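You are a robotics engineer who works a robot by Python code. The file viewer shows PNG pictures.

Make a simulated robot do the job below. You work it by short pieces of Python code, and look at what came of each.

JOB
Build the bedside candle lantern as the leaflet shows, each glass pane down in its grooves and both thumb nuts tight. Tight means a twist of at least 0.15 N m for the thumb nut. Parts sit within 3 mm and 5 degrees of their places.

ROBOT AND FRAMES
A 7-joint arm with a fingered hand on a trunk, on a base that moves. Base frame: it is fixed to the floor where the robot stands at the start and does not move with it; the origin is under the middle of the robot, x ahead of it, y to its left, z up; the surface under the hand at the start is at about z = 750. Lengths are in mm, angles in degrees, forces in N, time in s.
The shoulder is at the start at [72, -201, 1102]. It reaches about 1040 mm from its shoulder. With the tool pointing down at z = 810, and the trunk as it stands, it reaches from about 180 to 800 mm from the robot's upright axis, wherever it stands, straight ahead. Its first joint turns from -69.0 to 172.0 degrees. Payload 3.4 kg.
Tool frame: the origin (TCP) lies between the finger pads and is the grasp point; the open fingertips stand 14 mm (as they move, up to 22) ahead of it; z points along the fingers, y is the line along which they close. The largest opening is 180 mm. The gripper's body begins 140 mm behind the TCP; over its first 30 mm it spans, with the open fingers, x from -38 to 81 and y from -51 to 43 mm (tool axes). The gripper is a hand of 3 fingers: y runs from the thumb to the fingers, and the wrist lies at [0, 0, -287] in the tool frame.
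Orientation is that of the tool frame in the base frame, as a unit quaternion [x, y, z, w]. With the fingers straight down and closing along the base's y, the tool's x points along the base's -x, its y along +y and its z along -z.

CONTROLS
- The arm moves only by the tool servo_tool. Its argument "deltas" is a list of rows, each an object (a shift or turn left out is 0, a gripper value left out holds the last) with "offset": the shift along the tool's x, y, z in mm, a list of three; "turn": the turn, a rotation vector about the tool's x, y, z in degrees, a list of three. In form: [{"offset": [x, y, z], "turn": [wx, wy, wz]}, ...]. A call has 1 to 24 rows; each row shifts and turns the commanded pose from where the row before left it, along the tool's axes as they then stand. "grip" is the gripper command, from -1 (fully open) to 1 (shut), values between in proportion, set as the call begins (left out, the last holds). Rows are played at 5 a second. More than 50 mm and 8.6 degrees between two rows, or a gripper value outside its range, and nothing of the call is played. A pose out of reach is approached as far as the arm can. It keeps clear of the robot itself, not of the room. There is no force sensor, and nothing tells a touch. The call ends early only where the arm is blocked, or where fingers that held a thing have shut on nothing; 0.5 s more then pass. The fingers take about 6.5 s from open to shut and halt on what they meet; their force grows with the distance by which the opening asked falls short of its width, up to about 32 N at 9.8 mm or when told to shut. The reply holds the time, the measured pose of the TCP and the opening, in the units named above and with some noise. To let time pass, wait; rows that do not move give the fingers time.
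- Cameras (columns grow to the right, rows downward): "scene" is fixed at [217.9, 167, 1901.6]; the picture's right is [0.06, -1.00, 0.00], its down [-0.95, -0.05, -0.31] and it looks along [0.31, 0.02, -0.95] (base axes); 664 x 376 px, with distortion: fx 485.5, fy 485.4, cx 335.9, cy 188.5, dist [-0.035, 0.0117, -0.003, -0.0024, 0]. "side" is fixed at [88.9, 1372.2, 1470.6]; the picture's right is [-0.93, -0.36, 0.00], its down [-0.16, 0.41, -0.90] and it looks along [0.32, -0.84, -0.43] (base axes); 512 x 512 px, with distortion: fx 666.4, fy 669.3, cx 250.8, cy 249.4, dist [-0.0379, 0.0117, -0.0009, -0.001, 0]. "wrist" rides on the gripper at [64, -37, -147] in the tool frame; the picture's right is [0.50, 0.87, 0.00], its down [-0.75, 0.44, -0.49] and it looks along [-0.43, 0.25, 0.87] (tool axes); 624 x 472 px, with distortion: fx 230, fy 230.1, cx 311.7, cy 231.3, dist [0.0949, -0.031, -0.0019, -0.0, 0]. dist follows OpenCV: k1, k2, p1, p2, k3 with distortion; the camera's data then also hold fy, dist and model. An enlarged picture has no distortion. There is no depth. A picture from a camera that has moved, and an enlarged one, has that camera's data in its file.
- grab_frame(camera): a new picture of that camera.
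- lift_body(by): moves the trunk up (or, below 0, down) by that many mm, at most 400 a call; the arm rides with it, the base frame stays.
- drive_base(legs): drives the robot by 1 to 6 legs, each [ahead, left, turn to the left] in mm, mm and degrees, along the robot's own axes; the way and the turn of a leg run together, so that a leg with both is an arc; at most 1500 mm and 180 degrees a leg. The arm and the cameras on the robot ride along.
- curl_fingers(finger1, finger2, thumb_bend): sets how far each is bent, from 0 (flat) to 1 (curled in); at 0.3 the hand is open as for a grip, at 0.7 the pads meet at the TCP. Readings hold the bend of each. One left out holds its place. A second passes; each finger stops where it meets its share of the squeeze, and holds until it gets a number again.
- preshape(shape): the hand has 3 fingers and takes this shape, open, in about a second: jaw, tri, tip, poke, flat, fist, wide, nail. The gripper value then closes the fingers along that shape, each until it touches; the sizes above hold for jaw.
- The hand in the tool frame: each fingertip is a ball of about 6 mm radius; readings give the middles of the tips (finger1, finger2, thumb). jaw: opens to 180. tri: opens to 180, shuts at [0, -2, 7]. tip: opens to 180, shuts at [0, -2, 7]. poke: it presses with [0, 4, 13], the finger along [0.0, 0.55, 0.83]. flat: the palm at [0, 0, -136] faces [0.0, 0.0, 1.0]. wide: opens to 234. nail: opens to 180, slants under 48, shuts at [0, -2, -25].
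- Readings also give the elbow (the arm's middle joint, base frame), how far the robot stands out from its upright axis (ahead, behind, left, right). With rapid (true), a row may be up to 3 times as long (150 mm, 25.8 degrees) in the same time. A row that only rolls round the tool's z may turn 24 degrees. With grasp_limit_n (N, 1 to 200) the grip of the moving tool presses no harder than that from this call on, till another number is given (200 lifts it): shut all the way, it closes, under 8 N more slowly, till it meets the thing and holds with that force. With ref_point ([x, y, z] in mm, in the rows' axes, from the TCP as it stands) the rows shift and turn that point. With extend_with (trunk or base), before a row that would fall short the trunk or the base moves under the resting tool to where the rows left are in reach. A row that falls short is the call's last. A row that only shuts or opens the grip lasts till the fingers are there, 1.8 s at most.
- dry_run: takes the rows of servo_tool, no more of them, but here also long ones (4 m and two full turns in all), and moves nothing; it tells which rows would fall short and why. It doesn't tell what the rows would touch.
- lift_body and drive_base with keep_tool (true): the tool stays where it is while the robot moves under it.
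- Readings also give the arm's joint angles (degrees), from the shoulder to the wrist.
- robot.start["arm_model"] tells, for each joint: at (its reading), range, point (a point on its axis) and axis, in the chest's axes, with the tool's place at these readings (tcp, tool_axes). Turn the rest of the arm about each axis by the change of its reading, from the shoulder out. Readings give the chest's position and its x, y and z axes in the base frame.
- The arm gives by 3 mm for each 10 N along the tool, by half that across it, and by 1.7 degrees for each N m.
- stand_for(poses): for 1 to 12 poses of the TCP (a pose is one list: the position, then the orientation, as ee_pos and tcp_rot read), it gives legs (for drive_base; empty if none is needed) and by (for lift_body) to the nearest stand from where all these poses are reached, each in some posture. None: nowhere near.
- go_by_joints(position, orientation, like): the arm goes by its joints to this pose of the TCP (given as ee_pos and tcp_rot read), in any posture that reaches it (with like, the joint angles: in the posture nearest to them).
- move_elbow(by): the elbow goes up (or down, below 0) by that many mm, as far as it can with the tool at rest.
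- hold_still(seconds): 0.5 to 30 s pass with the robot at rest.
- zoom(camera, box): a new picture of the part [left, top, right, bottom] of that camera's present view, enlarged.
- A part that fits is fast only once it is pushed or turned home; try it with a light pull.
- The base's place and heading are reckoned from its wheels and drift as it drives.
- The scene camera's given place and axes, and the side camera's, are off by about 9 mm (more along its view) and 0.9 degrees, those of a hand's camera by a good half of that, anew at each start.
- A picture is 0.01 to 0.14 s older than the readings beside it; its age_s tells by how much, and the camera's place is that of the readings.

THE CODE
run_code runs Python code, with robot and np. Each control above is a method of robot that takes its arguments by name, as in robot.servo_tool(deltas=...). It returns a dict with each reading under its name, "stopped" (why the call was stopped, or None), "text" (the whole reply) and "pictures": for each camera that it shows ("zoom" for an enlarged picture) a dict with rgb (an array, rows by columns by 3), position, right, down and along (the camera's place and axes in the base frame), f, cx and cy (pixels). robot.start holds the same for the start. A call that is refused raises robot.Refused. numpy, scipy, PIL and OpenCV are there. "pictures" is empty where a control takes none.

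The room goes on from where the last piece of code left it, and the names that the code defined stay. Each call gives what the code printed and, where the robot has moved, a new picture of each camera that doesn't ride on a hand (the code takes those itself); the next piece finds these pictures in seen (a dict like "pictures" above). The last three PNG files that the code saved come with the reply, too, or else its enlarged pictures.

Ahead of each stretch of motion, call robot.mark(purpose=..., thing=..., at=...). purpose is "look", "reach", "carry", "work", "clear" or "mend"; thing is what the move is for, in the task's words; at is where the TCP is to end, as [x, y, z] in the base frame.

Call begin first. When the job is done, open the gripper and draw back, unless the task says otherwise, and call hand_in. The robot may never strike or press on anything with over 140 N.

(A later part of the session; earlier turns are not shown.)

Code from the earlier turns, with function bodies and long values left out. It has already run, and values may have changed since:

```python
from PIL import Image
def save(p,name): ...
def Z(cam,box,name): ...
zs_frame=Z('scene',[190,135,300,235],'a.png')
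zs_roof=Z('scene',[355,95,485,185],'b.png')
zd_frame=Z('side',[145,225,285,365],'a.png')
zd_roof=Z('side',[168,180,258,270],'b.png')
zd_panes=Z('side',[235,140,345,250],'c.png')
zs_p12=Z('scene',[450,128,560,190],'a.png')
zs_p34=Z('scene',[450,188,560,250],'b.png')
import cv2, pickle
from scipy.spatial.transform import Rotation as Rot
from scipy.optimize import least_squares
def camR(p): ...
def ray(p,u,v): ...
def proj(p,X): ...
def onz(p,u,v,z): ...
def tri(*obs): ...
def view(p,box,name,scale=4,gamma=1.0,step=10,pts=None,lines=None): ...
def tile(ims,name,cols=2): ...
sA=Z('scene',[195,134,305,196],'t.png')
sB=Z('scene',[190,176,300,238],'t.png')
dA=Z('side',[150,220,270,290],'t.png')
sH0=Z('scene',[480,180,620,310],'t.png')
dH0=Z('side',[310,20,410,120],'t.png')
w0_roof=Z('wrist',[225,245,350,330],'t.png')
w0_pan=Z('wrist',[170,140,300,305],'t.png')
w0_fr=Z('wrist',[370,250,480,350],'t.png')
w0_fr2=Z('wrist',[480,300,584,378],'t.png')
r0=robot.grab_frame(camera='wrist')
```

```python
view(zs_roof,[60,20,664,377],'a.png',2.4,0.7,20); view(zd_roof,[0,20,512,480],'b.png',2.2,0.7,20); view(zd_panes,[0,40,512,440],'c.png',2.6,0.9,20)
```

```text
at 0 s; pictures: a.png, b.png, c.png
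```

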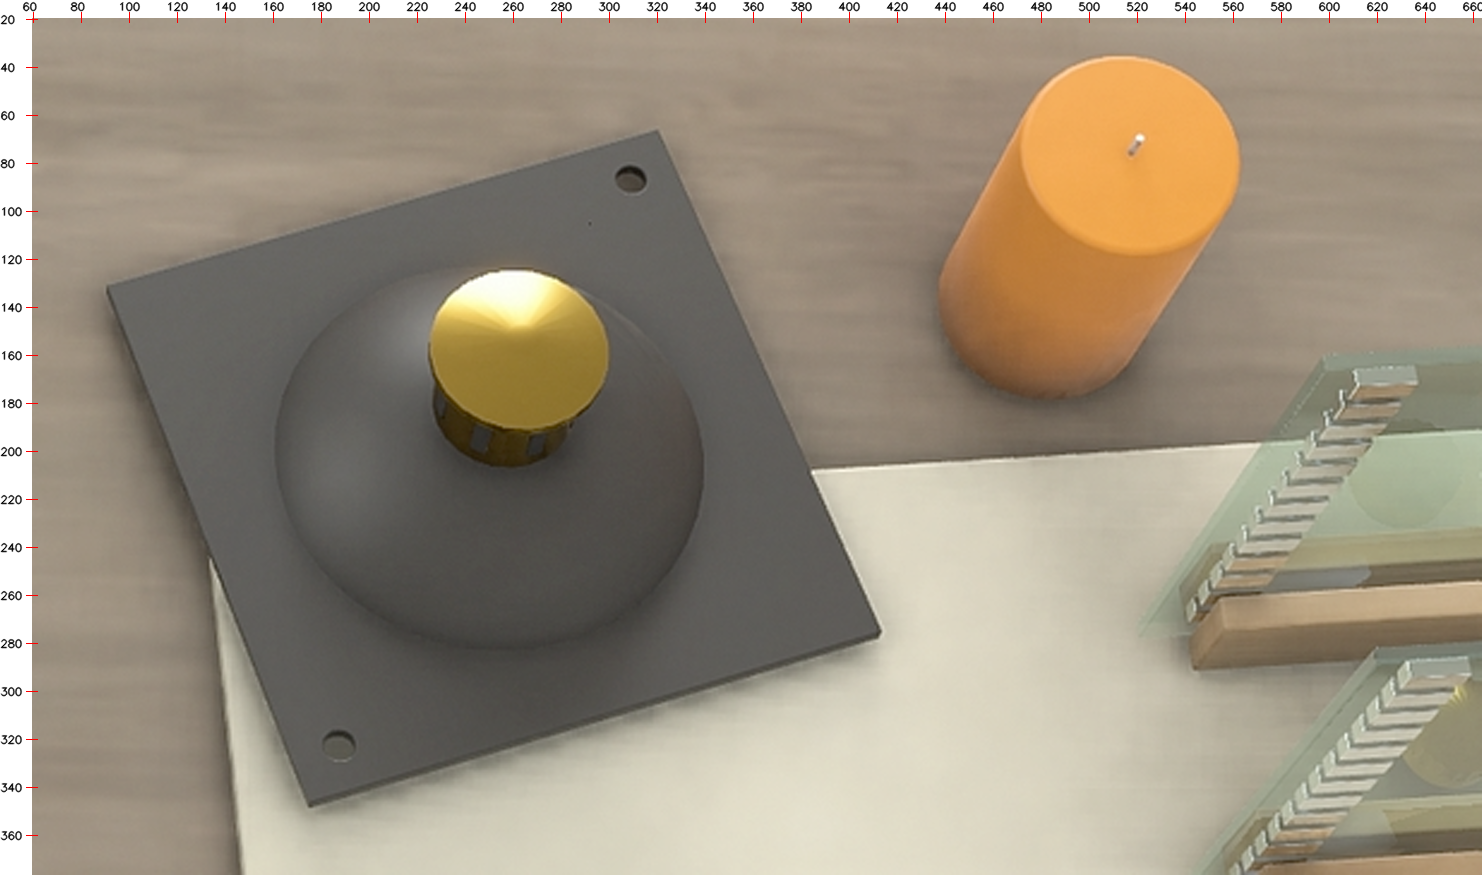

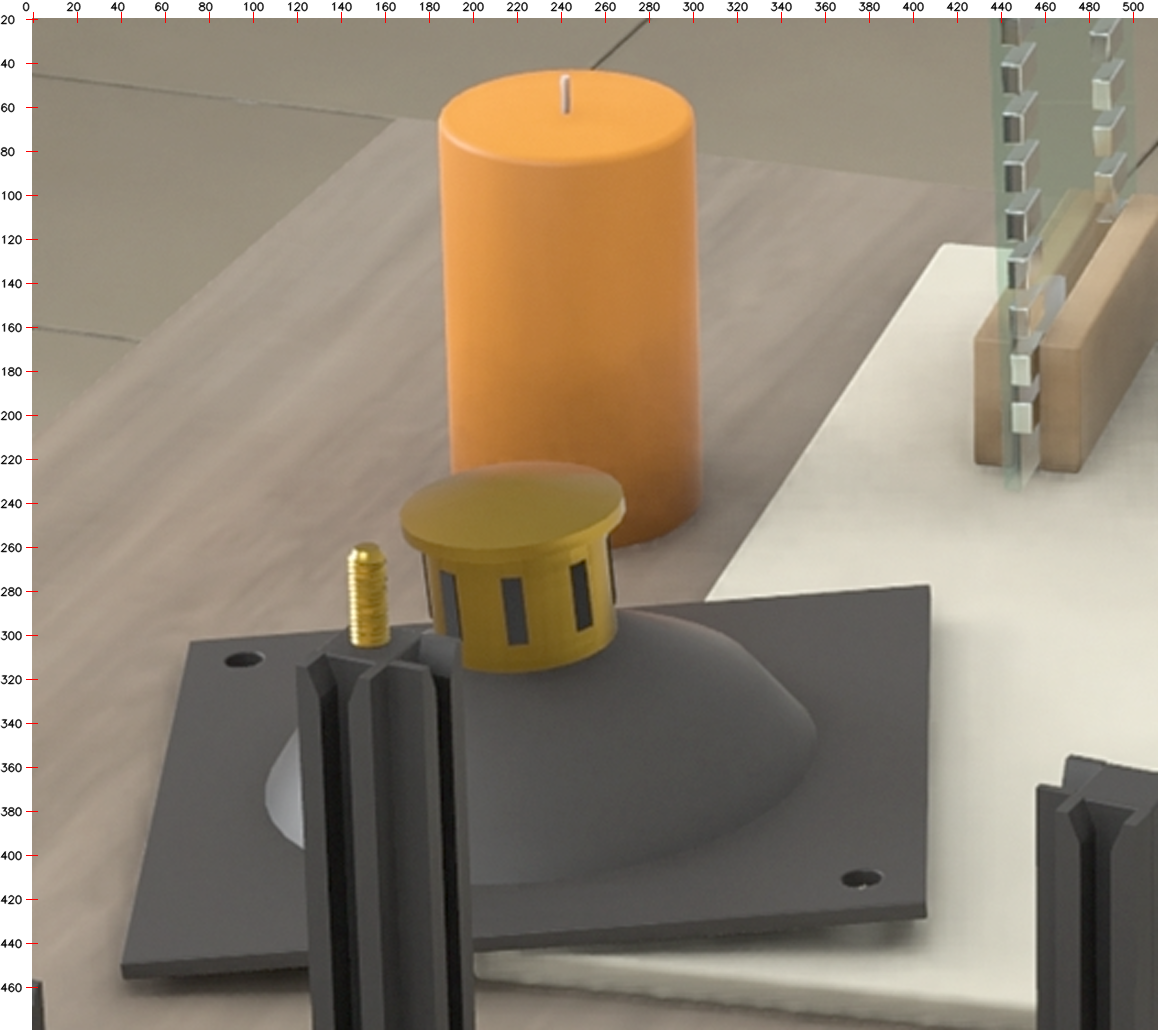

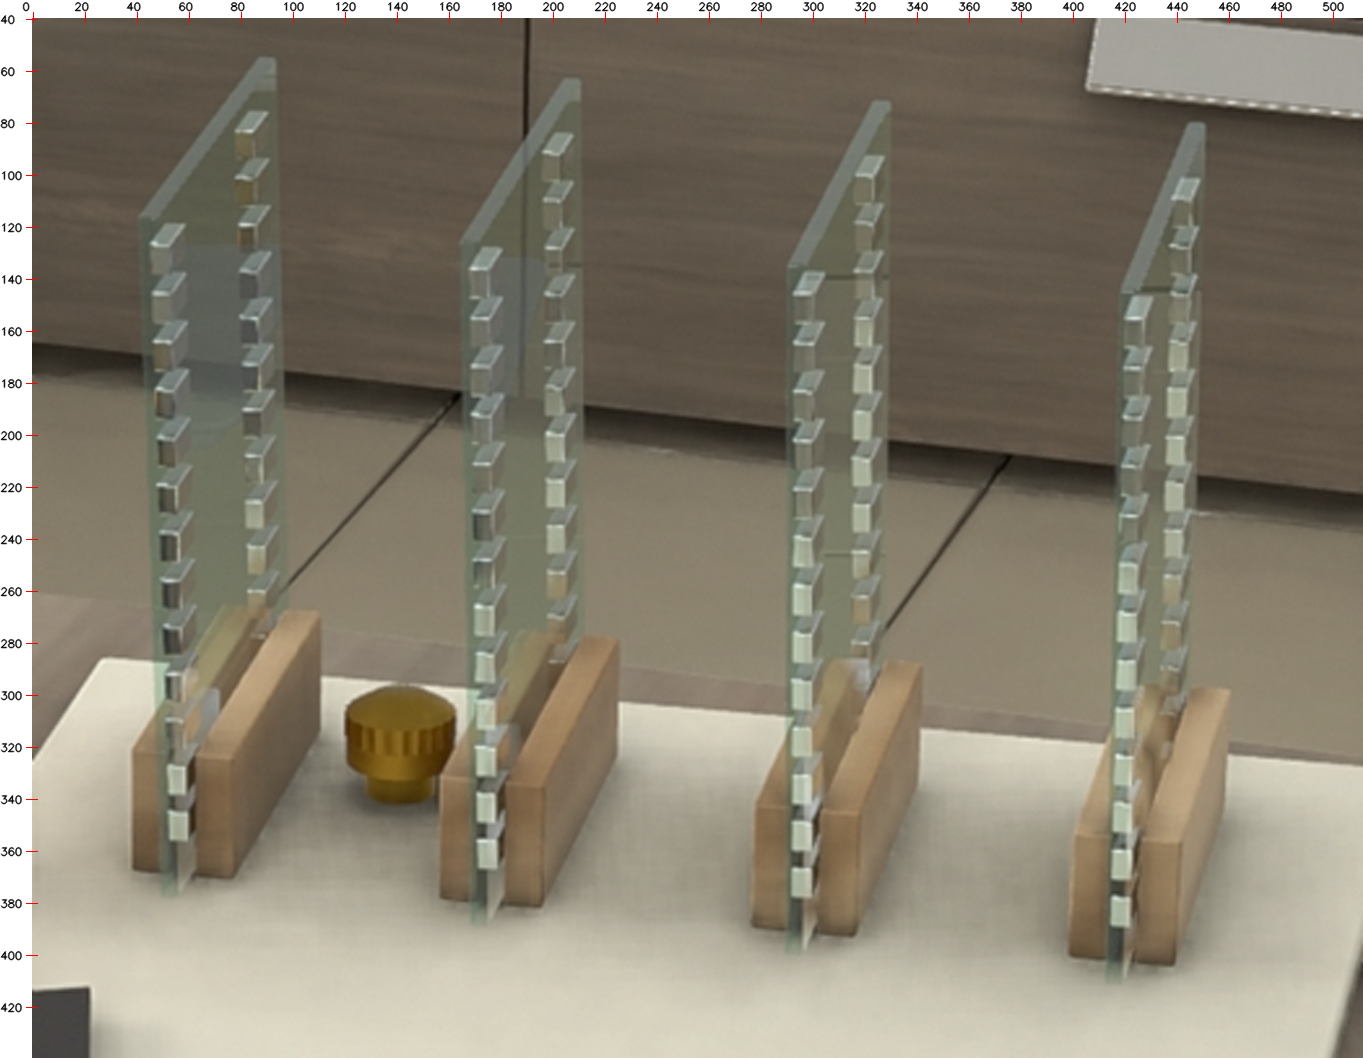

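```python
def vc(l,t,s): return lambda x,y:((x-32+0.5)/s-0.5+l,(y-18+0.5)/s-0.5+t)
idn=lambda x,y:(x,y)
OBS=[]  # name, cam, pic, u, v, sigma_px
def add(cam,p,cv,d,sig=0.7):
    for k,(x,y) in d.items():
        u,v=cv(x,y); OBS.append((k,cam,p,u,v,sig))
add('scene',zs_roof,vc(60,20,2.4),dict(R1=(657,130),R2=(107,287),R3=(309,802),R4=(881,631),H1=(631,180),H2=(339,745),wt=(1140,138),wb=(1132,152)))
add('side',zd_roof,vc(0,20,2.2),dict(R1=(190,641),R2=(121,964),R3=(927,904),R4=(930,585),H1=(244.5,660),H2=(861,878),wt=(565,76),wb=(566,112),TC=(392,119),MC=(942,243)))
add('wrist',w0_roof,vc(0,0,2),dict(R1=(568,629),R2=(1087,686),R3=(1198,308),R4=(611,237),H1=(614,607),H2=(1142.5,336.5),wt=(222,664),wb=(229,638)))
add('scene',sA,vc(0,0,2),dict(SA=(1005,178),FLo=(276,94),FLi=(334,165),FRi=(975,238)))
add('scene',sB,vc(0,0,2),dict(SB=(204,282),NRo=(993,432),NLo=(184,338),NRi=(933,354),NLi=(268,276)))
add('side',dA,vc(0,100,3),dict(SA=(604,114),SB=(999,627),FLo=(112,574),NRo=(1439,350),NLo=(1023,765),FRi=(624,232),NRi=(1337,371)))
add('wrist',w0_fr2,vc(0,0,2),dict(SB=(868,686),NLo=(843,591),NLi=(735,606)))
add('side',zd_panes,vc(0,40,2.6),dict(P1a=(138,216),P1b=(259,57),P2a=(460,241),P2b=(564,78),P3a=(788,265),P3b=(873,100),P4a=(1121,291),P4b=(1188,122)))
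add('wrist',w0_pan,vc(80,0,2.2),dict(P4b=(317,268),P4a=(792,438),P3b=(271,523),P3a=(710,664),P2b=(231,737),P2a=(641,856),P1b=(198,916),P1a=(582,1020),TC=(108,915)))
add('scene',zs_p12,idn,dict(P1a=(203,35),P1b=(499,17),P2a=(233,208),P2b=(536,191),MC=(382,73)),1.2)
add('scene',zs_p34,idn,dict(P3a=(265,31),P3b=(573,13),P4a=(297,219)),1.2)
add('side',dH0,vc(0,0,2),dict(f2_0=(148,922),f1_0=(887,987),th_0=(642,817)),3)
add('scene',sH0,vc(100,0,2.5),dict(f2_0=(241,157),f1_0=(270,847)),3)
KNOWN={}
def pose(r): return np.array(r['ee_pos'],float),Rot.from_quat(r['tcp_rot']).as_matrix()
p0,R0=pose(robot.start)
for k,t in zip(('f1_0','f2_0','th_0'),robot.start['fingertips']): KNOWN[k]=(p0+R0@np.array(t),0.8)
CAL={'scene':np.zeros(6),'side':np.zeros(6),'wrist':np.zeros(6)}; FR={}
def fkey(p): return tuple(np.round(np.r_[p['position'],p['along']],4))
def corr(cam,p,c=None,fr=None):
    c=CAL[cam] if c is None else c
    if cam=='wrist': c=c+(FR.get(fkey(p),0) if fr is None else fr)
    R=camR(p); q=dict(p); q['position']=np.array(p['position'])+R@c[:3]
    R2=R@Rot.from_rotvec(np.radians(c[3:6])).as_matrix(); q['right'],q['down'],q['along']=R2.T; return q
EXTRA=[]
PT={}
def bundle(show=True):
    names=sorted({o[0] for o in OBS}); frs=sorted({fkey(o[2]) for o in OBS if o[1]=='wrist'})
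    X0=[]
    for n in names:
        X0.append(KNOWN[n][0] if n in KNOWN else PT[n] if n in PT else tri(*[(corr(o[1],o[2]),o[3],o[4]) for o in OBS if o[0]==n])[0])
    x0=np.r_[CAL['scene'],CAL['side'],CAL['wrist'],np.zeros(6*len(frs)),np.ravel(X0)]
    ci=np.array([['scene','side','wrist'].index(o[1]) for o in OBS]); ni=np.array([names.index(o[0]) for o in OBS])
    fi=np.array([frs.index(fkey(o[2])) if o[1]=='wrist' else len(frs) for o in OBS])
    Rs=np.array([camR(o[2]) for o in OBS]); Ps=np.array([o[2]['position'] for o in OBS],float)
    D=np.array([camR(o[2]).T@ray(o[2],o[3],o[4])[1] for o in OBS]); xy=D[:,:2]/D[:,2:]; w=np.array([o[2]['f']/o[5] for o in OBS])
    def un(x): return x[:18].reshape(3,6),x[18:18+6*len(frs)].reshape(-1,6),x[18+6*len(frs):].reshape(-1,3)
    def res(x):
        C,F,X=un(x); c=C[ci]+np.vstack([F,np.zeros(6)])[fi]
        l=np.einsum('nji,nj->ni',Rs,X[ni]-Ps)-c[:,:3]; l=Rot.from_rotvec(np.radians(c[:,3:])).inv().apply(l)
        r=[((l[:,:2]/l[:,2:]-xy)*w[:,None]).ravel(),(C[:2]/[5,5,9,.55,.55,.55]).ravel(),C[2]/[3,3,5,.3,.3,.3],(F/[.3,.3,.3,.08,.08,.08]).ravel()]
        P=dict(zip(names,X))
        for n in names:
            if n in KNOWN: r.append((P[n]-KNOWN[n][0])/KNOWN[n][1])
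        for e in EXTRA: r.append(np.atleast_1d(e(P)))
        return np.concatenate(r)
    s=least_squares(res,x0,loss='soft_l1',f_scale=2); C,F,X=un(s.x)
    for k,c in zip(('scene','side','wrist'),C): CAL[k]=c
    FR.clear(); FR.update(dict(zip(frs,F))); PT.update(dict(zip(names,X)))
    rr=res(s.x)[:2*len(OBS)].reshape(-1,2); sd=np.sqrt(np.diag(np.linalg.inv(s.jac.T@s.jac)))
    print('CAL',CAL,'\nsd',un(sd)[0],'\nrms',np.sqrt((rr**2).mean()))
    for o,e in zip(OBS,rr):
        if np.abs(e).max()>2.5: print('  out',o[0],o[1],e)
    if show:
        for n,x,d in zip(names,X,un(sd)[2]):
            if show is True or n in show: print(n,x,d)
def samez(*ns,s=0.3): return lambda P:(np.array([P[n][2] for n in ns])-np.mean([P[n][2] for n in ns]))/s
EXTRA+= [samez('FLo','NRo','NLo','FRi','NRi','NLi','FLi',s=0.1),samez('SA','SB'),samez(*[f'P{i}{e}' for i in (1,2,3,4) for e in 'ab'])]
PT['FLi']=np.array([600,440,940.])
bundle()
```

```text
CAL {'scene': array([-2.14, -3.66,  0.21, -0.32,  1.03, -0.44]), 'side': array([ 2.85, -1.23,  7.69, -0.15,  0.11,  0.22]), 'wrist': array([ 0.69,  1.23, -4.23,  0.25,  0.42,  0.41])} 
sd [[2.73 2.02 4.03 0.11 0.15 0.16]
 [4.23 2.8  7.43 0.09 0.14 0.11]
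 [1.62 1.17 1.43 0.13 0.15 0.16]] 
rms 0.537698315325057
  out NRi side [-2.94 -1.27]
FLi [610.59 423.52 929.96] [2.12 2.94 1.57]
FLo [623.51 435.66 929.95] [2.17 3.   1.57]
FRi [604.37 308.26 929.99] [1.88 2.48 1.57]
H1 [799.5  -25.98 755.62] [2.35 2.07 2.18]
H2 [633.36  47.23 768.05] [1.71 1.88 2.05]
MC [ 747.96 -283.84  757.66] [2.22 2.36 2.24]
NLi [494.77 430.39 929.96] [1.91 2.87 1.57]
NLo [482.89 443.26 929.97] [1.92 2.92 1.57]
NRi [487.89 314.6  929.95] [1.67 2.4  1.57]
NRo [475.23 303.   929.95] [1.6  2.35 1.56]
P1a [ 686.48 -154.19  915.45] [1.81 1.8  1.5 ]
P1b [ 701.55 -267.15  915.36] [1.94 2.03 1.52]
P2a [ 617.4  -163.16  915.41] [1.53 1.71 1.49]
P2b [ 632.3 -276.1  915.5] [1.66 1.97 1.51]
P3a [ 548.05 -172.42  915.41] [1.28 1.65 1.49]
P3b [ 563.03 -285.07  915.45] [1.42 1.94 1.5 ]
P4a [ 478.7  -181.28  915.29] [1.09 1.61 1.48]
P4b [ 493.87 -294.08  915.38] [1.22 1.94 1.5 ]
R1 [815.36 -33.09 754.2 ] [2.42 2.1  2.19]
R2 [759.18 109.85 757.12] [2.24 2.2  2.15]
R3 [617.42  54.25 768.75] [1.66 1.87 2.04]
R4 [673.34 -88.28 766.11] [1.81 1.83 2.08]
SA [609.72 301.9  946.26] [1.87 2.45 1.53]
SB [488.78 436.61 946.23] [1.91 2.88 1.54]
TC [ 908.56 -331.56  749.02] [3.01 2.71 2.4 ]
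f1_0 [ 312.37 -121.82 1087.06] [0.76 0.76 0.73]
f2_0 [ 478.56 -121.93 1086.55] [0.76 0.76 0.73]
th_0 [ 395.33 -265.84 1086.43] [0.73 0.8  0.74]
wb [ 772.68 -133.61  840.15] [2.19 1.96 1.83]
wt [ 772.48 -133.34  848.32] [2.19 1.95 1.8 ]
at 0 s; pictures: none, as the robot has not moved
```

```python
S0=corr('scene',robot.start['pictures']['scene']); D0=corr('side',robot.start['pictures']['side'])
print('table near',onz(S0,72,268,750),onz(S0,300,277,750),onz(S0,546,279,750),'wheels',onz(S0,325,332,80),onz(S0,425,337,80))
def circ(P):
    P=np.array(P)[:,:2]; A=np.c_[2*P,np.ones(len(P))]; s=np.linalg.lstsq(A,(P**2).sum(1),rcond=None)[0]; return s[:2],np.sqrt(s[2]+s[0]**2+s[1]**2)
c=vc(0,0,2); sBc=corr('scene',sB); zdf=corr('side',zd_frame)
print('base top',tri((sBc,*c(1085,638)),(zdf,419,340)))
for z in (778,782): print('ring',z,circ([onz(sBc,*c(*q),z) for q in [(632,250),(790,100),(936,240),(780,387)]]),circ([onz(zdf,*q,z) for q in [(187,356),(245,324),(240,383),(200,373)]]))
c=vc(60,20,2.4); zr=corr('scene',zs_roof)
print('candle',circ([onz(zr,*c(*q),839) for q in [(1021,150),(1122,56),(1240,160),(1140,255)]]))
print('nut1',tri((corr('scene',zs_frame),621,143),(zdf,250,209),(corr('wrist',w0_fr),148.5,196)))
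print('nut2',tri((corr('scene',zs_p12),283,254),(corr('side',zd_panes),141.5,304)))
def Rdown(az):
    a=np.radians(az); y=np.array([np.cos(a),np.sin(a),0]); z=np.array([0,0,-1.]); return np.c_[np.cross(y,z),y,z]
def quat(R): return Rot.from_matrix(R).as_quat().tolist()
PS=[([772,-133,825],150),([549,369,1050],177),([549,369,845],177),([694,-210,1100],187.6),([485,-238,900],187.6),([613,366,1100],177),([553,433,1100],267),([716,11,810],180),([655,-225,775],270),([489,437,960],180),([610,302,960],180)]
print(robot.stand_for(poses=[list(p)+quat(Rdown(a)) for p,a in PS]))
AM=robot.start['arm_model']
def fk(q,ch):
    cp,cR=ch; T=np.eye(3); t=np.zeros(3); pts=[]
    for i in range(7):
        a=np.array(AM['axis'][i]); p=np.array(AM['point'][i]); Ri=Rot.from_rotvec(a/np.linalg.norm(a)*np.radians(q[i]-AM['at'][i])).as_matrix()
        pts.append(cp+cR@(T@p+t)); t=T@(p-Ri@p)+t; T=T@Ri
    return cp+cR@(T@np.array(AM['tcp'])+t),cR@T@np.array(AM['tool_axes']).T,pts
def chest(r): return np.array(r['chest position']),np.array(r['chest axes']).T
def ik(p,R,ch,q0,w=0.02):
    lo,hi=np.array(AM['range']).T; lo=lo.copy();hi=hi.copy(); lo[6]=-720;hi[6]=720
    def f(q):
        a,b,_=fk(q,ch); return np.r_[a-p,300*Rot.from_matrix(b.T@R).as_rotvec(),w*(q-q0)[:6]]
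    s=least_squares(f,np.clip(q0,lo+.1,hi-.1),bounds=(lo,hi)); return s.x,np.linalg.norm(s.fun[:6])
ch=chest(robot.start); q0=np.array(robot.start['joint angles']); print(fk(q0,ch)[0],fk(q0,ch)[2][3])
for sh in ([60,220,0],[60,220,150]):
    print(sh)
    for p,a in PS:
        q,e=ik(np.array(p),Rdown(a),(ch[0]+sh,ch[1]),q0); print(p,a,q.round(),round(e,1),fk(q,(ch[0]+sh,ch[1]))[2][3].round())
```

```text
table near [349.96 778.07 750.  ] [364.39 239.97 750.  ] [ 393.47 -347.86  750.  ] wheels [255.43 174.91  80.  ] [ 258.26 -188.27   80.  ]
base top (array([475.99, 302.71, 767.8 ]), [0.65, 0.65])
ring 778 (array([551.3 , 369.45]), np.float64(30.19376131224166)) (array([552.94, 363.2 ]), np.float64(29.245422024984084))
ring 782 (array([550.13, 368.73]), np.float64(30.08636102967297)) (array([550.25, 369.  ]), np.float64(29.07597200243096))
candle (array([ 772.68, -133.37]), np.float64(26.718393601529296))
nut1 (array([618.39, 205.41, 771.12]), [0.91, 0.34, 0.75])
nut2 (array([ 653.01, -229.15,  779.75]), [0.18, 0.18])
{'stopped': None, 'text': 'legs: [[75.0, 225.0, 0.0], [0.0, 0.0, 15.0]]\nby: 0.0', 'legs': [[75.0, 225.0, 0.0], [0.0, 0.0, 15.0]], 'by': 0.0, 'pictures': {}}
[ 391.77 -164.24 1095.14] [ 133.19 -410.97 1419.33]
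[60, 220, 0]
[772, -133, 825] 150 [-52. 147.  23.  59. -40.  66.  30.] 0.0 [ 436. -179. 1231.]
[549, 369, 1050] 177 [-51. 147.  85. 104. -61.  76.  74.] 139.1 [ 430. -163. 1266.]
[549, 369, 845] 177 [-66. 147.  78. 110. -79.  65.  78.] 135.3 [ 463. -163. 1177.]
[694, -210, 1100] 187.6 [-24. 146.  11.  55. -34.  91. -19.] 0.0 [ 337. -190. 1353.]
[485, -238, 900] 187.6 [ 10. 128. -21. 108. -56.  64.  -5.] 0.0 [ 161. -291. 1329.]
[613, 366, 1100] 177 [-49. 147.  85.  96. -60.  79.  67.] 155.6 [ 424. -163. 1275.]
[553, 433, 1100] 267 [-46. 147.  84. 104. -57.  71. -17.] 189.8 [ 417. -163. 1288.]
[716, 11, 810] 180 [-53. 147.  40.  77. -57.  65.  27.] 0.0 [ 440. -172. 1233.]
[655, -225, 775] 270 [-39. 133.   8.  80. -46.  54. 268.] 0.0 [ 354. -256. 1255.]
[489, 437, 960] 180 [-60. 147.  86. 114. -70.  67.  80.] 178.3 [ 453. -163. 1214.]
[610, 302, 960] 180 [-63. 147.  87.  99. -74.  81.  66.] 97.1 [ 458. -163. 1199.]
[60, 220, 150]
[772, -133, 825] 150 [-66. 147.  25.  57. -40.  53.  30.] 7.9 [ 459. -178. 1303.]
[549, 369, 1050] 177 [-66. 147.  84. 109. -77.  71.  78.] 132.3 [ 463. -163. 1331.]
[549, 369, 845] 177 [-66. 147.  60. 112. -84.  47.  76.] 167.4 [ 464. -166. 1318.]
[694, -210, 1100] 187.6 [-29. 140.  10.  70. -39.  73. -13.] 0.0 [ 344. -221. 1466.]
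[485, -238, 900] 187.6 [ -9. 120. -17. 107. -68.  49.   2.] 0.0 [ 221. -319. 1413.]
[613, 366, 1100] 177 [-65. 147.  87. 101. -75.  74.  71.] 141.6 [ 461. -163. 1338.]
[553, 433, 1100] 267 [-64. 147.  87. 109. -73.  68. -12.] 180.3 [ 460. -163. 1343.]
[716, 11, 810] 180 [-66. 147.  39.  76. -63.  51.  28.] 16.0 [ 462. -173. 1308.]
[655, -225, 775] 270 [-60. 136.  11.  73. -41.  40. 264.] 0.0 [ 405. -244. 1319.]
[489, 437, 960] 180 [-66. 147.  74. 117. -80.  55.  81.] 186.4 [ 464. -164. 1325.]
[610, 302, 960] 180 [-66. 147.  72. 103. -79.  65.  66.] 101.4 [ 464. -164. 1324.]
at 0 s; pictures: scene, side
```

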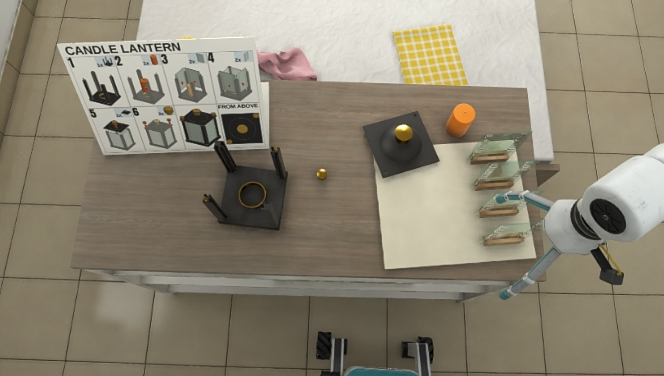

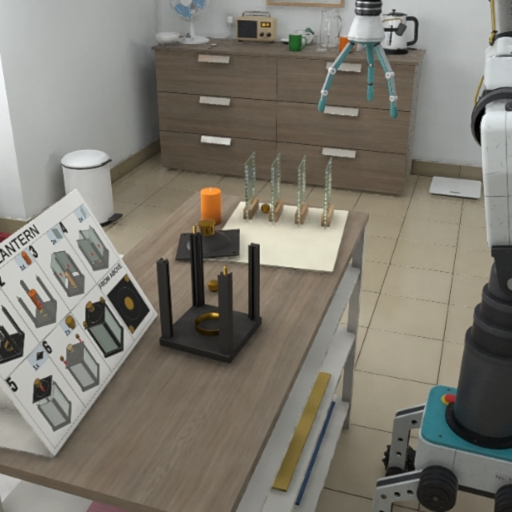

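```python
import time
AX=[np.array(a)/np.linalg.norm(a) for a in AM['axis']]; AP=[np.array(a) for a in AM['point']]
KX=[np.array([[0,-a[2],a[1]],[a[2],0,-a[0]],[-a[1],a[0],0]]) for a in AX]; KX2=[k@k for k in KX]
TA=Rot.from_matrix(np.array(AM['tool_axes']).T).as_matrix()
def fk(q,ch):
    cp,cR=ch; T=np.eye(3); t=np.zeros(3); pts=[]
    for i in range(7):
        a=np.radians(q[i]-AM['at'][i]); Ri=np.eye(3)+np.sin(a)*KX[i]+(1-np.cos(a))*KX2[i]; p=AP[i]
        pts.append(cp+cR@(T@p+t)); t=T@(p-Ri@p)+t; T=T@Ri
    return cp+cR@(T@np.array(AM['tcp'])+t),cR@T@TA,pts
def ik(p,R,ch,q0,w=0.02,m=0):
    lo,hi=np.array(AM['range']).T; lo=lo+m;hi=hi-m; lo[6]=-720;hi[6]=720; lo[3]=25
    def f(q):
        a,b,_=fk(q,ch); return np.r_[a-p,200*(b-R).ravel(),w*(q-q0)[:6]]
    s=least_squares(f,np.clip(q0,lo+.1,hi-.1),bounds=(lo,hi),max_nfev=40,xtol=1e-4,ftol=1e-4); return s.x,np.linalg.norm(s.fun[:12])
def chat(x,y,h,dz):
    Rz=Rot.from_euler('z',h,degrees=True).as_matrix(); return Rz@ch[0]+[x,y,dz],Rz@ch[1]
PS2=[PS[i] for i in (0,2,3,4,6,8,9)]
t=time.time()
for x,y,h in [(80,400,0),(80,480,0),(60,320,15),(60,400,15),(30,240,30),(30,320,30),(30,380,30),(20,160,45),(20,240,45),(20,320,45),(30,120,60),(30,200,60)]:
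  for dz in (0,-80):
    print((x,y,h,dz),[round(ik(np.array(p),Rdown(a),chat(x,y,h,dz),q0,m=3)[1]) for p,a in PS2])
print(time.time()-t)
```

```text
(80, 400, 0, 0) [0, 18, 0, 0, 74, 0, 57]
(80, 400, 0, -80) [0, 15, 28, 0, 88, 0, 60]
(80, 480, 0, 0) [4, 0, 30, 0, 22, 0, 1]
(80, 480, 0, -80) [7, 0, 57, 0, 39, 0, 5]
(60, 320, 15, 0) [0, 0, 0, 0, 48, 0, 36]
(60, 320, 15, -80) [0, 0, 0, 0, 65, 0, 41]
(60, 400, 15, 0) [0, 0, 0, 0, 0, 0, 0]
(60, 400, 15, -80) [0, 0, 10, 0, 14, 0, 0]
(30, 240, 30, 0) [0, 0, 0, 0, 17, 0, 3]
(30, 240, 30, -80) [0, 0, 0, 0, 37, 0, 11]
(30, 320, 30, 0) [0, 0, 0, 0, 0, 0, 0]
(30, 320, 30, -80) [0, 0, 0, 0, 0, 0, 0]
(30, 380, 30, 0) [0, 0, 0, 0, 0, 0, 0]
(30, 380, 30, -80) [0, 0, 12, 0, 0, 0, 0]
(20, 160, 45, 0) [0, 0, 0, 18, 0, 0, 0]
(20, 160, 45, -80) [0, 0, 0, 15, 3, 0, 0]
(20, 240, 45, 0) [0, 0, 0, 27, 0, 0, 0]
(20, 240, 45, -80) [0, 0, 0, 25, 0, 0, 0]
(20, 320, 45, 0) [0, 0, 0, 18, 0, 0, 0]
(20, 320, 45, -80) [0, 0, 0, 15, 0, 0, 0]
(30, 120, 60, 0) [0, 0, 0, 122, 0, 0, 0]
(30, 120, 60, -80) [0, 0, 0, 129, 0, 0, 0]
(30, 200, 60, 0) [0, 0, 0, 128, 0, 0, 0]
(30, 200, 60, -80) [0, 0, 0, 132, 0, 0, 0]
3.0711240768432617
at 0 s; pictures: none, as the robot has not moved
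```

```python
PS2=PS+[([485,-238,1100],187.6),([485,372,1100],177),([618,205,765],180)]
for x,y,h in [(40,340,28),(40,370,28),(40,330,33),(50,380,24),(30,300,36),(30,340,36)]:
  for dz in (0,60):
    print((x,y,h,dz),[round(ik(np.array(p),Rdown(a),chat(x,y,h,dz),q0,m=9)[1]) for p,a in PS2])
c_=chat(40,350,30,0)
for p,a in PS2:
    q,e=ik(np.array(p),Rdown(a),c_,q0,m=5); print(p,a,q.round(),round(e,1),fk(q,c_)[2][3].round())
Z('side',[230,250,512,512],'a.png'); Z('scene',[150,250,480,376],'b.png')
print('leaflet top right',tri((S0,254,38),(D0,77,189)),'bottom right',tri((S0,263,148),(D0,158,316)))
```

```text
(40, 340, 28, 0) [0, 0, 0, 0, 0, 0, 0, 0, 0, 0, 0, 0, 0, 0]
(40, 340, 28, 60) [0, 0, 0, 0, 0, 0, 0, 0, 0, 0, 0, 0, 0, 0]
(40, 370, 28, 0) [0, 0, 0, 0, 0, 0, 0, 0, 0, 0, 0, 0, 0, 0]
(40, 370, 28, 60) [0, 0, 0, 0, 0, 0, 0, 0, 0, 0, 0, 0, 0, 0]
(40, 330, 33, 0) [0, 0, 0, 0, 0, 0, 0, 0, 0, 0, 0, 27, 0, 0]
(40, 330, 33, 60) [0, 0, 0, 0, 1, 0, 0, 0, 0, 0, 0, 7, 0, 0]
(50, 380, 24, 0) [0, 0, 0, 0, 0, 0, 0, 0, 0, 0, 0, 0, 0, 0]
(50, 380, 24, 60) [0, 0, 0, 0, 0, 0, 0, 0, 0, 0, 0, 0, 0, 0]
(30, 300, 36, 0) [0, 0, 0, 0, 11, 0, 0, 0, 0, 0, 0, 45, 0, 0]
(30, 300, 36, 60) [0, 0, 0, 0, 16, 0, 0, 0, 0, 0, 0, 25, 0, 0]
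(30, 340, 36, 0) [0, 0, 0, 0, 5, 0, 0, 0, 0, 0, 0, 35, 0, 0]
(30, 340, 36, 60) [0, 0, 0, 0, 10, 0, 0, 0, 0, 0, 0, 18, 0, 0]
[772, -133, 825] 150 [  1. 107. -27.  54. -54.  73.  16.] 0.0 [ 427.  -87. 1196.]
[549, 369, 1050] 177 [ -0. 141.  18. 109. -42.  77.  60.] 0.0 [ 394.   51. 1395.]
[549, 369, 845] 177 [-20. 139.  15. 119. -60.  52.  71.] 0.0 [ 479.   86. 1340.]
[694, -210, 1100] 187.6 [ 17. 120. -27.  36. -58. 104. -37.] 0.0 [ 377.  -79. 1285.]
[485, -238, 900] 187.6 [ 49. 142. -87.  90. -47.  64. -39.] 0.0 [ 182. -103. 1324.]
[613, 366, 1100] 177 [ -5. 142.  20.  94. -41.  85.  51.] 0.0 [ 411.   70. 1394.]
[553, 433, 1100] 267 [-13. 142.  38.  98. -43.  87. -23.] 0.0 [ 438.   93. 1383.]
[716, 11, 810] 180 [  3. 121. -35.  86. -49.  56.   5.] 0.0 [ 414.  -58. 1278.]
[655, -225, 775] 270 [  10.  119.  -72.   70.  -21.   51. -128.] 0.0 [ 387.  -87. 1260.]
[489, 437, 960] 180 [-17. 142.  33. 118. -50.  66.  77.] 0.0 [ 457.  102. 1370.]
[610, 302, 960] 180 [ -3. 133.   7. 109. -52.  70.  50.] 0.0 [ 422.   16. 1351.]
[485, -238, 1100] 187.6 [ 57. 142. -59.  72. -59. 100. -35.] 0.1 [ 160. -110. 1309.]
[485, 372, 1100] 177 [  7. 141.  23. 113. -37.  83.  65.] 0.0 [ 360.   36. 1407.]
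[618, 205, 765] 180 [-11. 121. -10. 112. -70.  51.  48.] 0.0 [ 455.  -27. 1269.]
leaflet top right (array([ 827.72,  362.04, 1014.41]), [0.1, 0.1]) bottom right (array([676.4 , 357.56, 762.33]), [3.0, 3.0])
at 0 s; pictures: a.png, b.png
```

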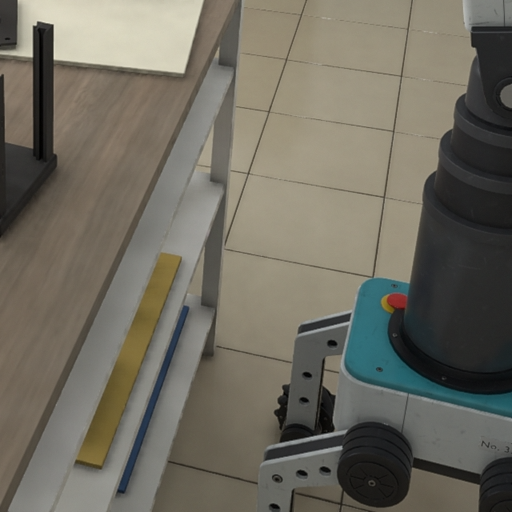

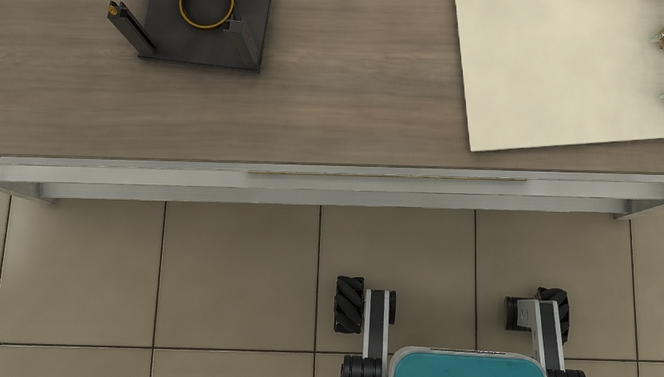

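```python
print([onz(S0,330,297,z) for z in (100,150,250)], tri((S0,456,300),(D0,339,407)))
for x,y,h in [(15,350,27),(15,370,25),(15,340,29),(25,360,26)]:
    print((x,y,h),[round(ik(np.array(p),Rdown(a),chat(x,y,h,0),q0,m=9)[1]) for p,a in PS2],[round(ik(np.array(p),Rdown(a),chat(x,y,h,0),q0,m=9)[0][3]) for p,a in PS2])
def show(r):
    p,R=pose(r); az=np.degrees(np.arctan2(R[1,1],R[0,1]))%360
    print('t',r['time'],'pos',p,'az %.2f'%az,'ztilt',np.degrees(R[:2,2]),'grip',r['grip_width'],'stopped',r['stopped'])
    print('  q',r['joint angles'],'tips',r['fingertips'],'base',r['robot x, y, heading'],'chest',r['chest position'])
```

```text
[array([379.32, 164.88, 100.  ]), array([374.94, 165.01, 150.  ]), array([366.17, 165.25, 250.  ])] (array([ 409.28, -294.17,  105.61]), [14.94, 14.94])
(15, 350, 27) [0, 0, 0, 0, 0, 0, 0, 0, 0, 0, 0, 0, 0, 0] [46, 103, 113, 25, 88, 86, 90, 79, 63, 112, 103, 70, 107, 106]
(15, 370, 25) [0, 0, 0, 0, 0, 0, 0, 0, 0, 0, 0, 0, 0, 0] [41, 103, 113, 25, 85, 86, 91, 77, 58, 113, 103, 67, 108, 105]
(15, 340, 29) [0, 0, 0, 0, 0, 0, 0, 0, 0, 0, 0, 0, 0, 0] [48, 104, 114, 29, 88, 87, 91, 81, 66, 113, 104, 71, 108, 107]
(25, 360, 26) [0, 0, 0, 0, 0, 0, 0, 0, 0, 0, 0, 0, 0, 0] [47, 105, 115, 26, 88, 88, 92, 80, 64, 114, 105, 70, 109, 107]
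at 0 s; pictures: none, as the robot has not moved
```

```python
th=np.radians(28); V=np.array([[np.sin(th),-(1-np.cos(th))],[1-np.cos(th),np.sin(th)]])/th
al=np.linalg.solve(V,[18,340]); print(al)
robot.mark(purpose='reach',thing='candle',at=[447,376,1093])
r=robot.drive_base(legs=[[float(al[0]),float(al[1]),28]]); show(r); print(r['text'])
r1=r
w1=robot.grab_frame(camera='wrist')['pictures']['wrist']; save(w1,'a.png')
```

```text
[100.72 328.81]
t 2.8 pos [ 448.8  358.3 1093.3] az 116.82 ztilt [-0.11 -0.03] grip 179.9 stopped None
  q [4.2, 144.5, 27.3, 114.4, -34.8, 79.8, 126.2] tips [[82.6, 48.0, 6.2], [-82.6, 47.9, 7.0], [0.2, -96.1, 6.5]] base [19.2, 333.7, 27.0] chest [71.5, 351.1, 1105.7]
time: 2.8
ee_pos: [448.8, 358.3, 1093.3]
tcp_rot: [-0.232, 0.973, 0.0, -0.001]
grip_width: 179.9
shape: jaw
bend: [0.3, 0.3, 0.3]
fingertips: [[82.6, 48.0, 6.2], [-82.6, 47.9, 7.0], [0.2, -96.1, 6.5]]
joint angles: [4.2, 144.5, 27.3, 114.4, -34.8, 79.8, 126.2]
elbow: [326.1, 26.1, 1419.1]
trunk travel left (down, up): [-211.0, 331.0]
robot x, y, heading: [19.2, 333.7, 27.0]
stands out: [487.0, 268.0, 255.0, 502.0]
chest position: [71.5, 351.1, 1105.7]
chest axes: [[0.8769, 0.4467, -0.1772], [-0.4533, 0.8914, 0.0039], [0.1597, 0.0769, 0.9842]]
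at 3 s; pictures: scene, side, a.png
```

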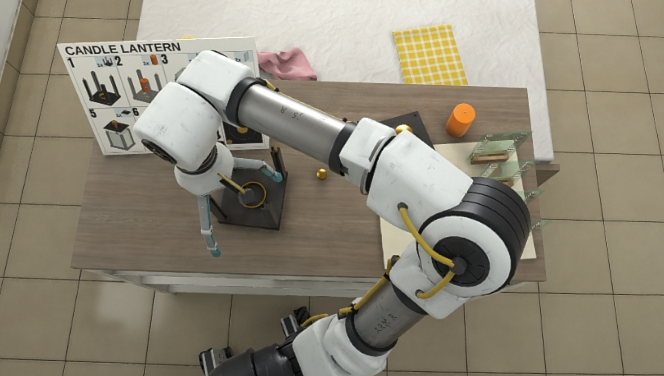

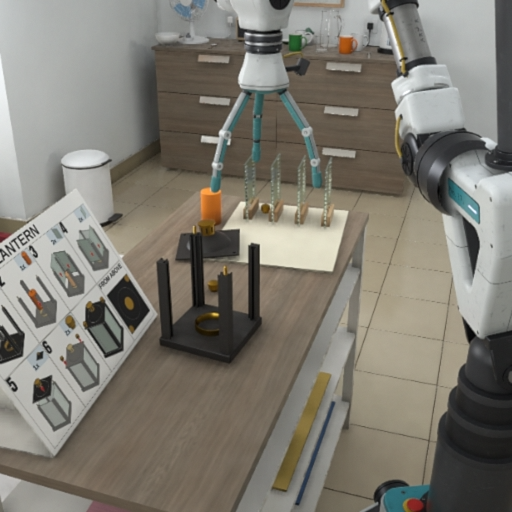

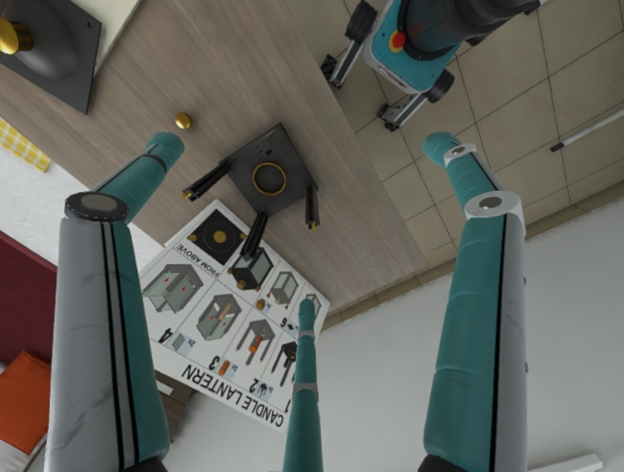

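```python
w1a=Z('wrist',[175,135,285,215],'t.png'); w1b=Z('wrist',[222,185,328,263],'t.png'); w1c=Z('wrist',[10,10,125,125],'t.png')
sH1=Z('scene',[185,160,300,262],'t.png'); dH1=Z('side',[205,85,330,200],'t.png')
view(w1a,[0,0,624,472],'a.png',2.4,0.6,20); view(w1b,[0,100,624,472],'b.png',2.4,0.6,20); view(w1c,[100,0,560,472],'c.png',2,0.7,20)
```

```text
at 3 s; pictures: a.png, b.png, c.png
```

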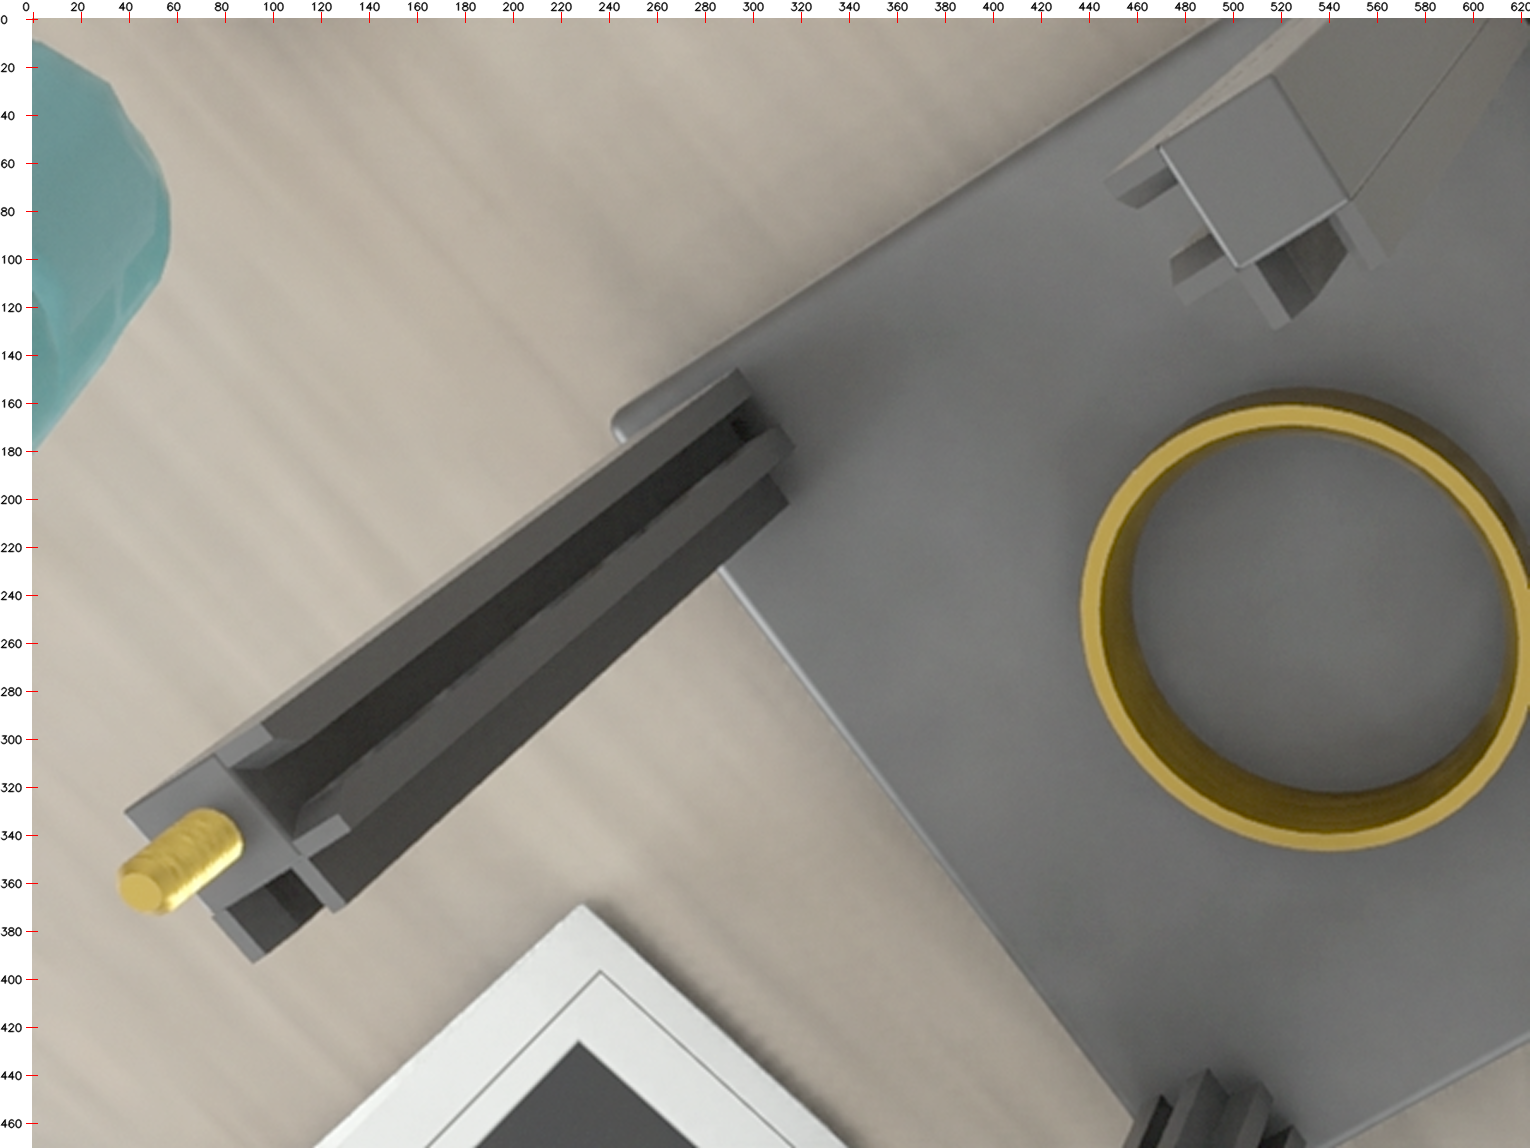

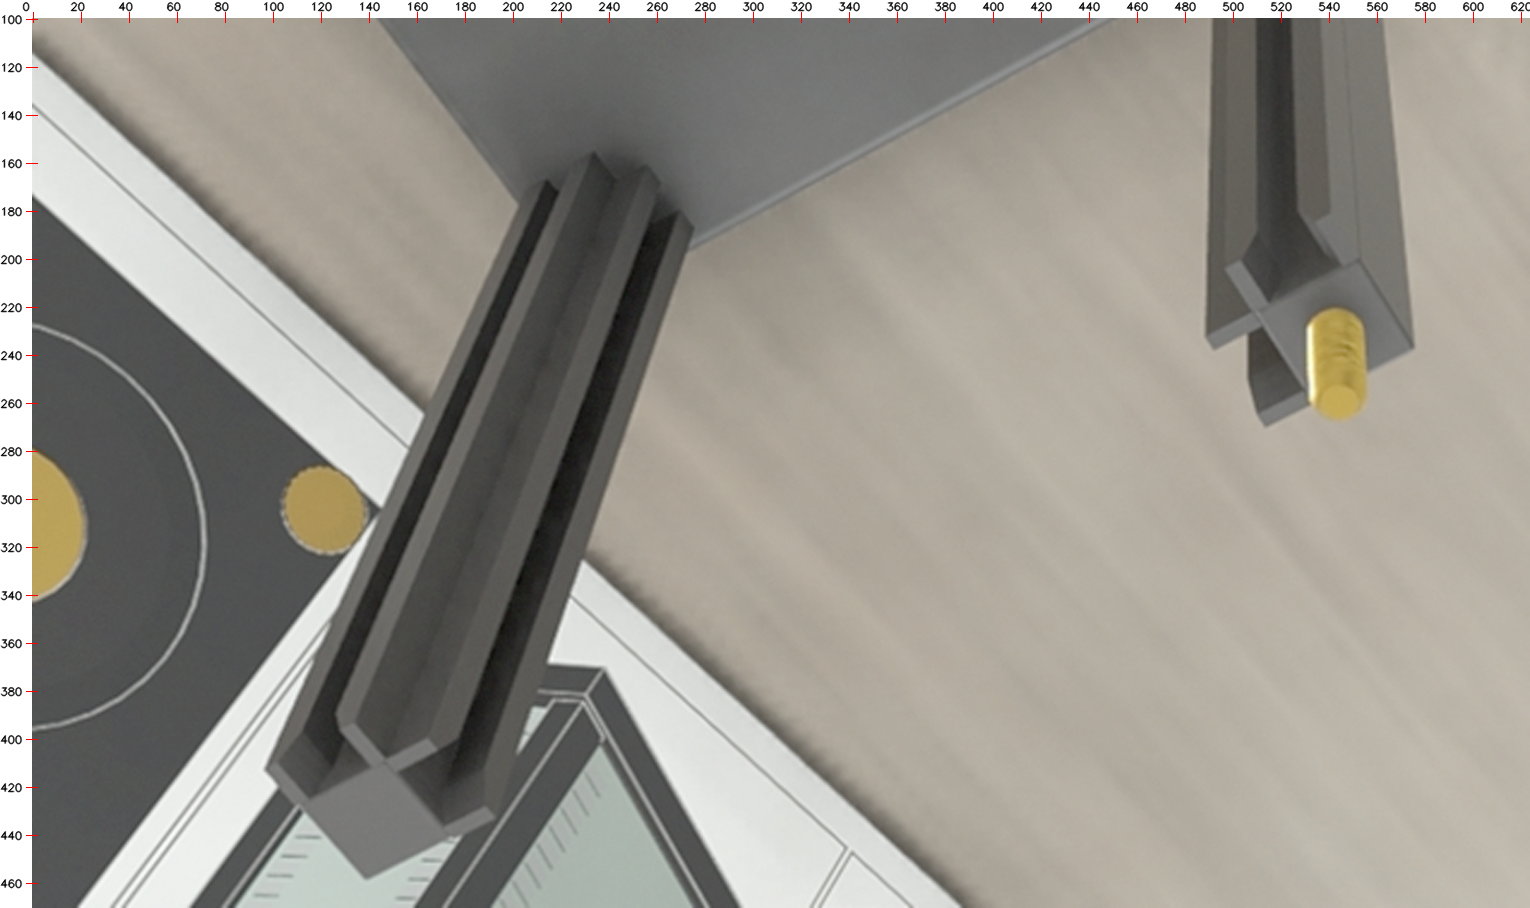

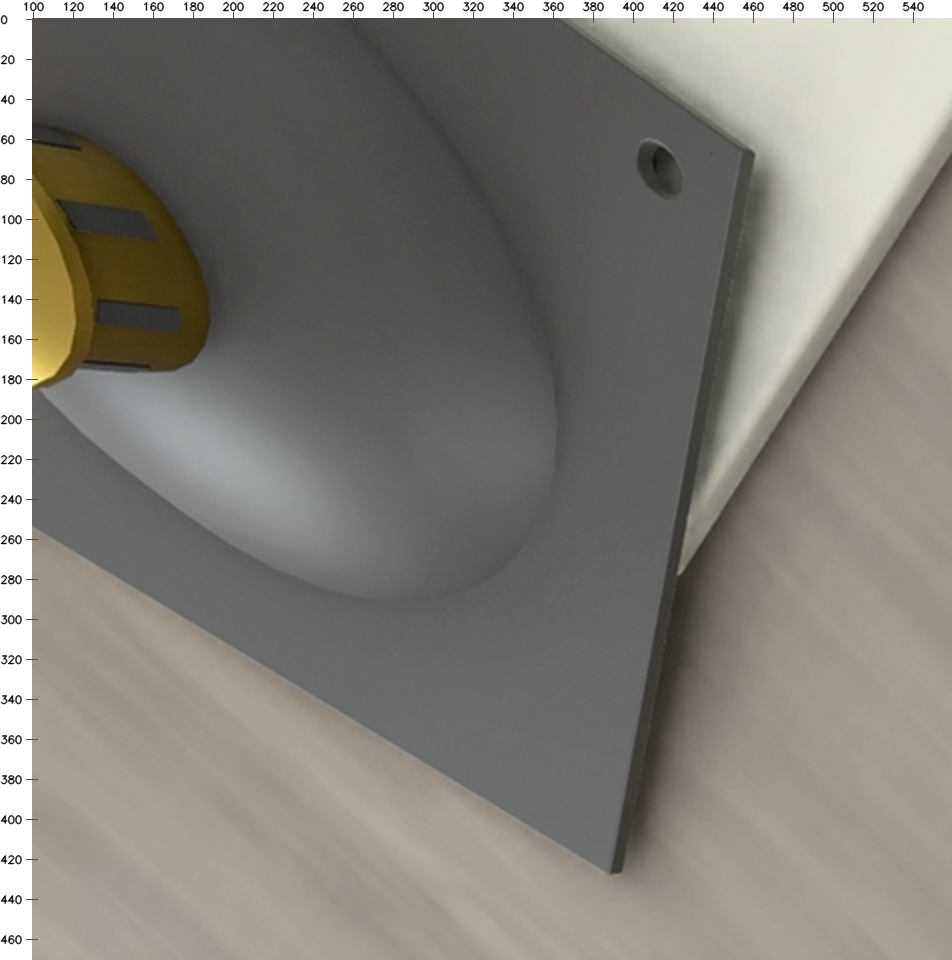

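```python
p1,R1=pose(r1); tips1=np.array([p1+R1@np.array(t) for t in r1['fingertips']])
view(sH1,[150,0,550,377],'a.png',2.5,1,20,pts=proj(corr('scene',sH1),tips1)); view(dH1,[0,0,512,512],'b.png',2,1,20,pts=proj(corr('side',dH1),tips1))
view(w1,[100,100,500,350],'c.png',3,1,20,pts=proj(corr('wrist',w1),tips1))
```

```text
at 3 s; pictures: a.png, b.png, c.png
```

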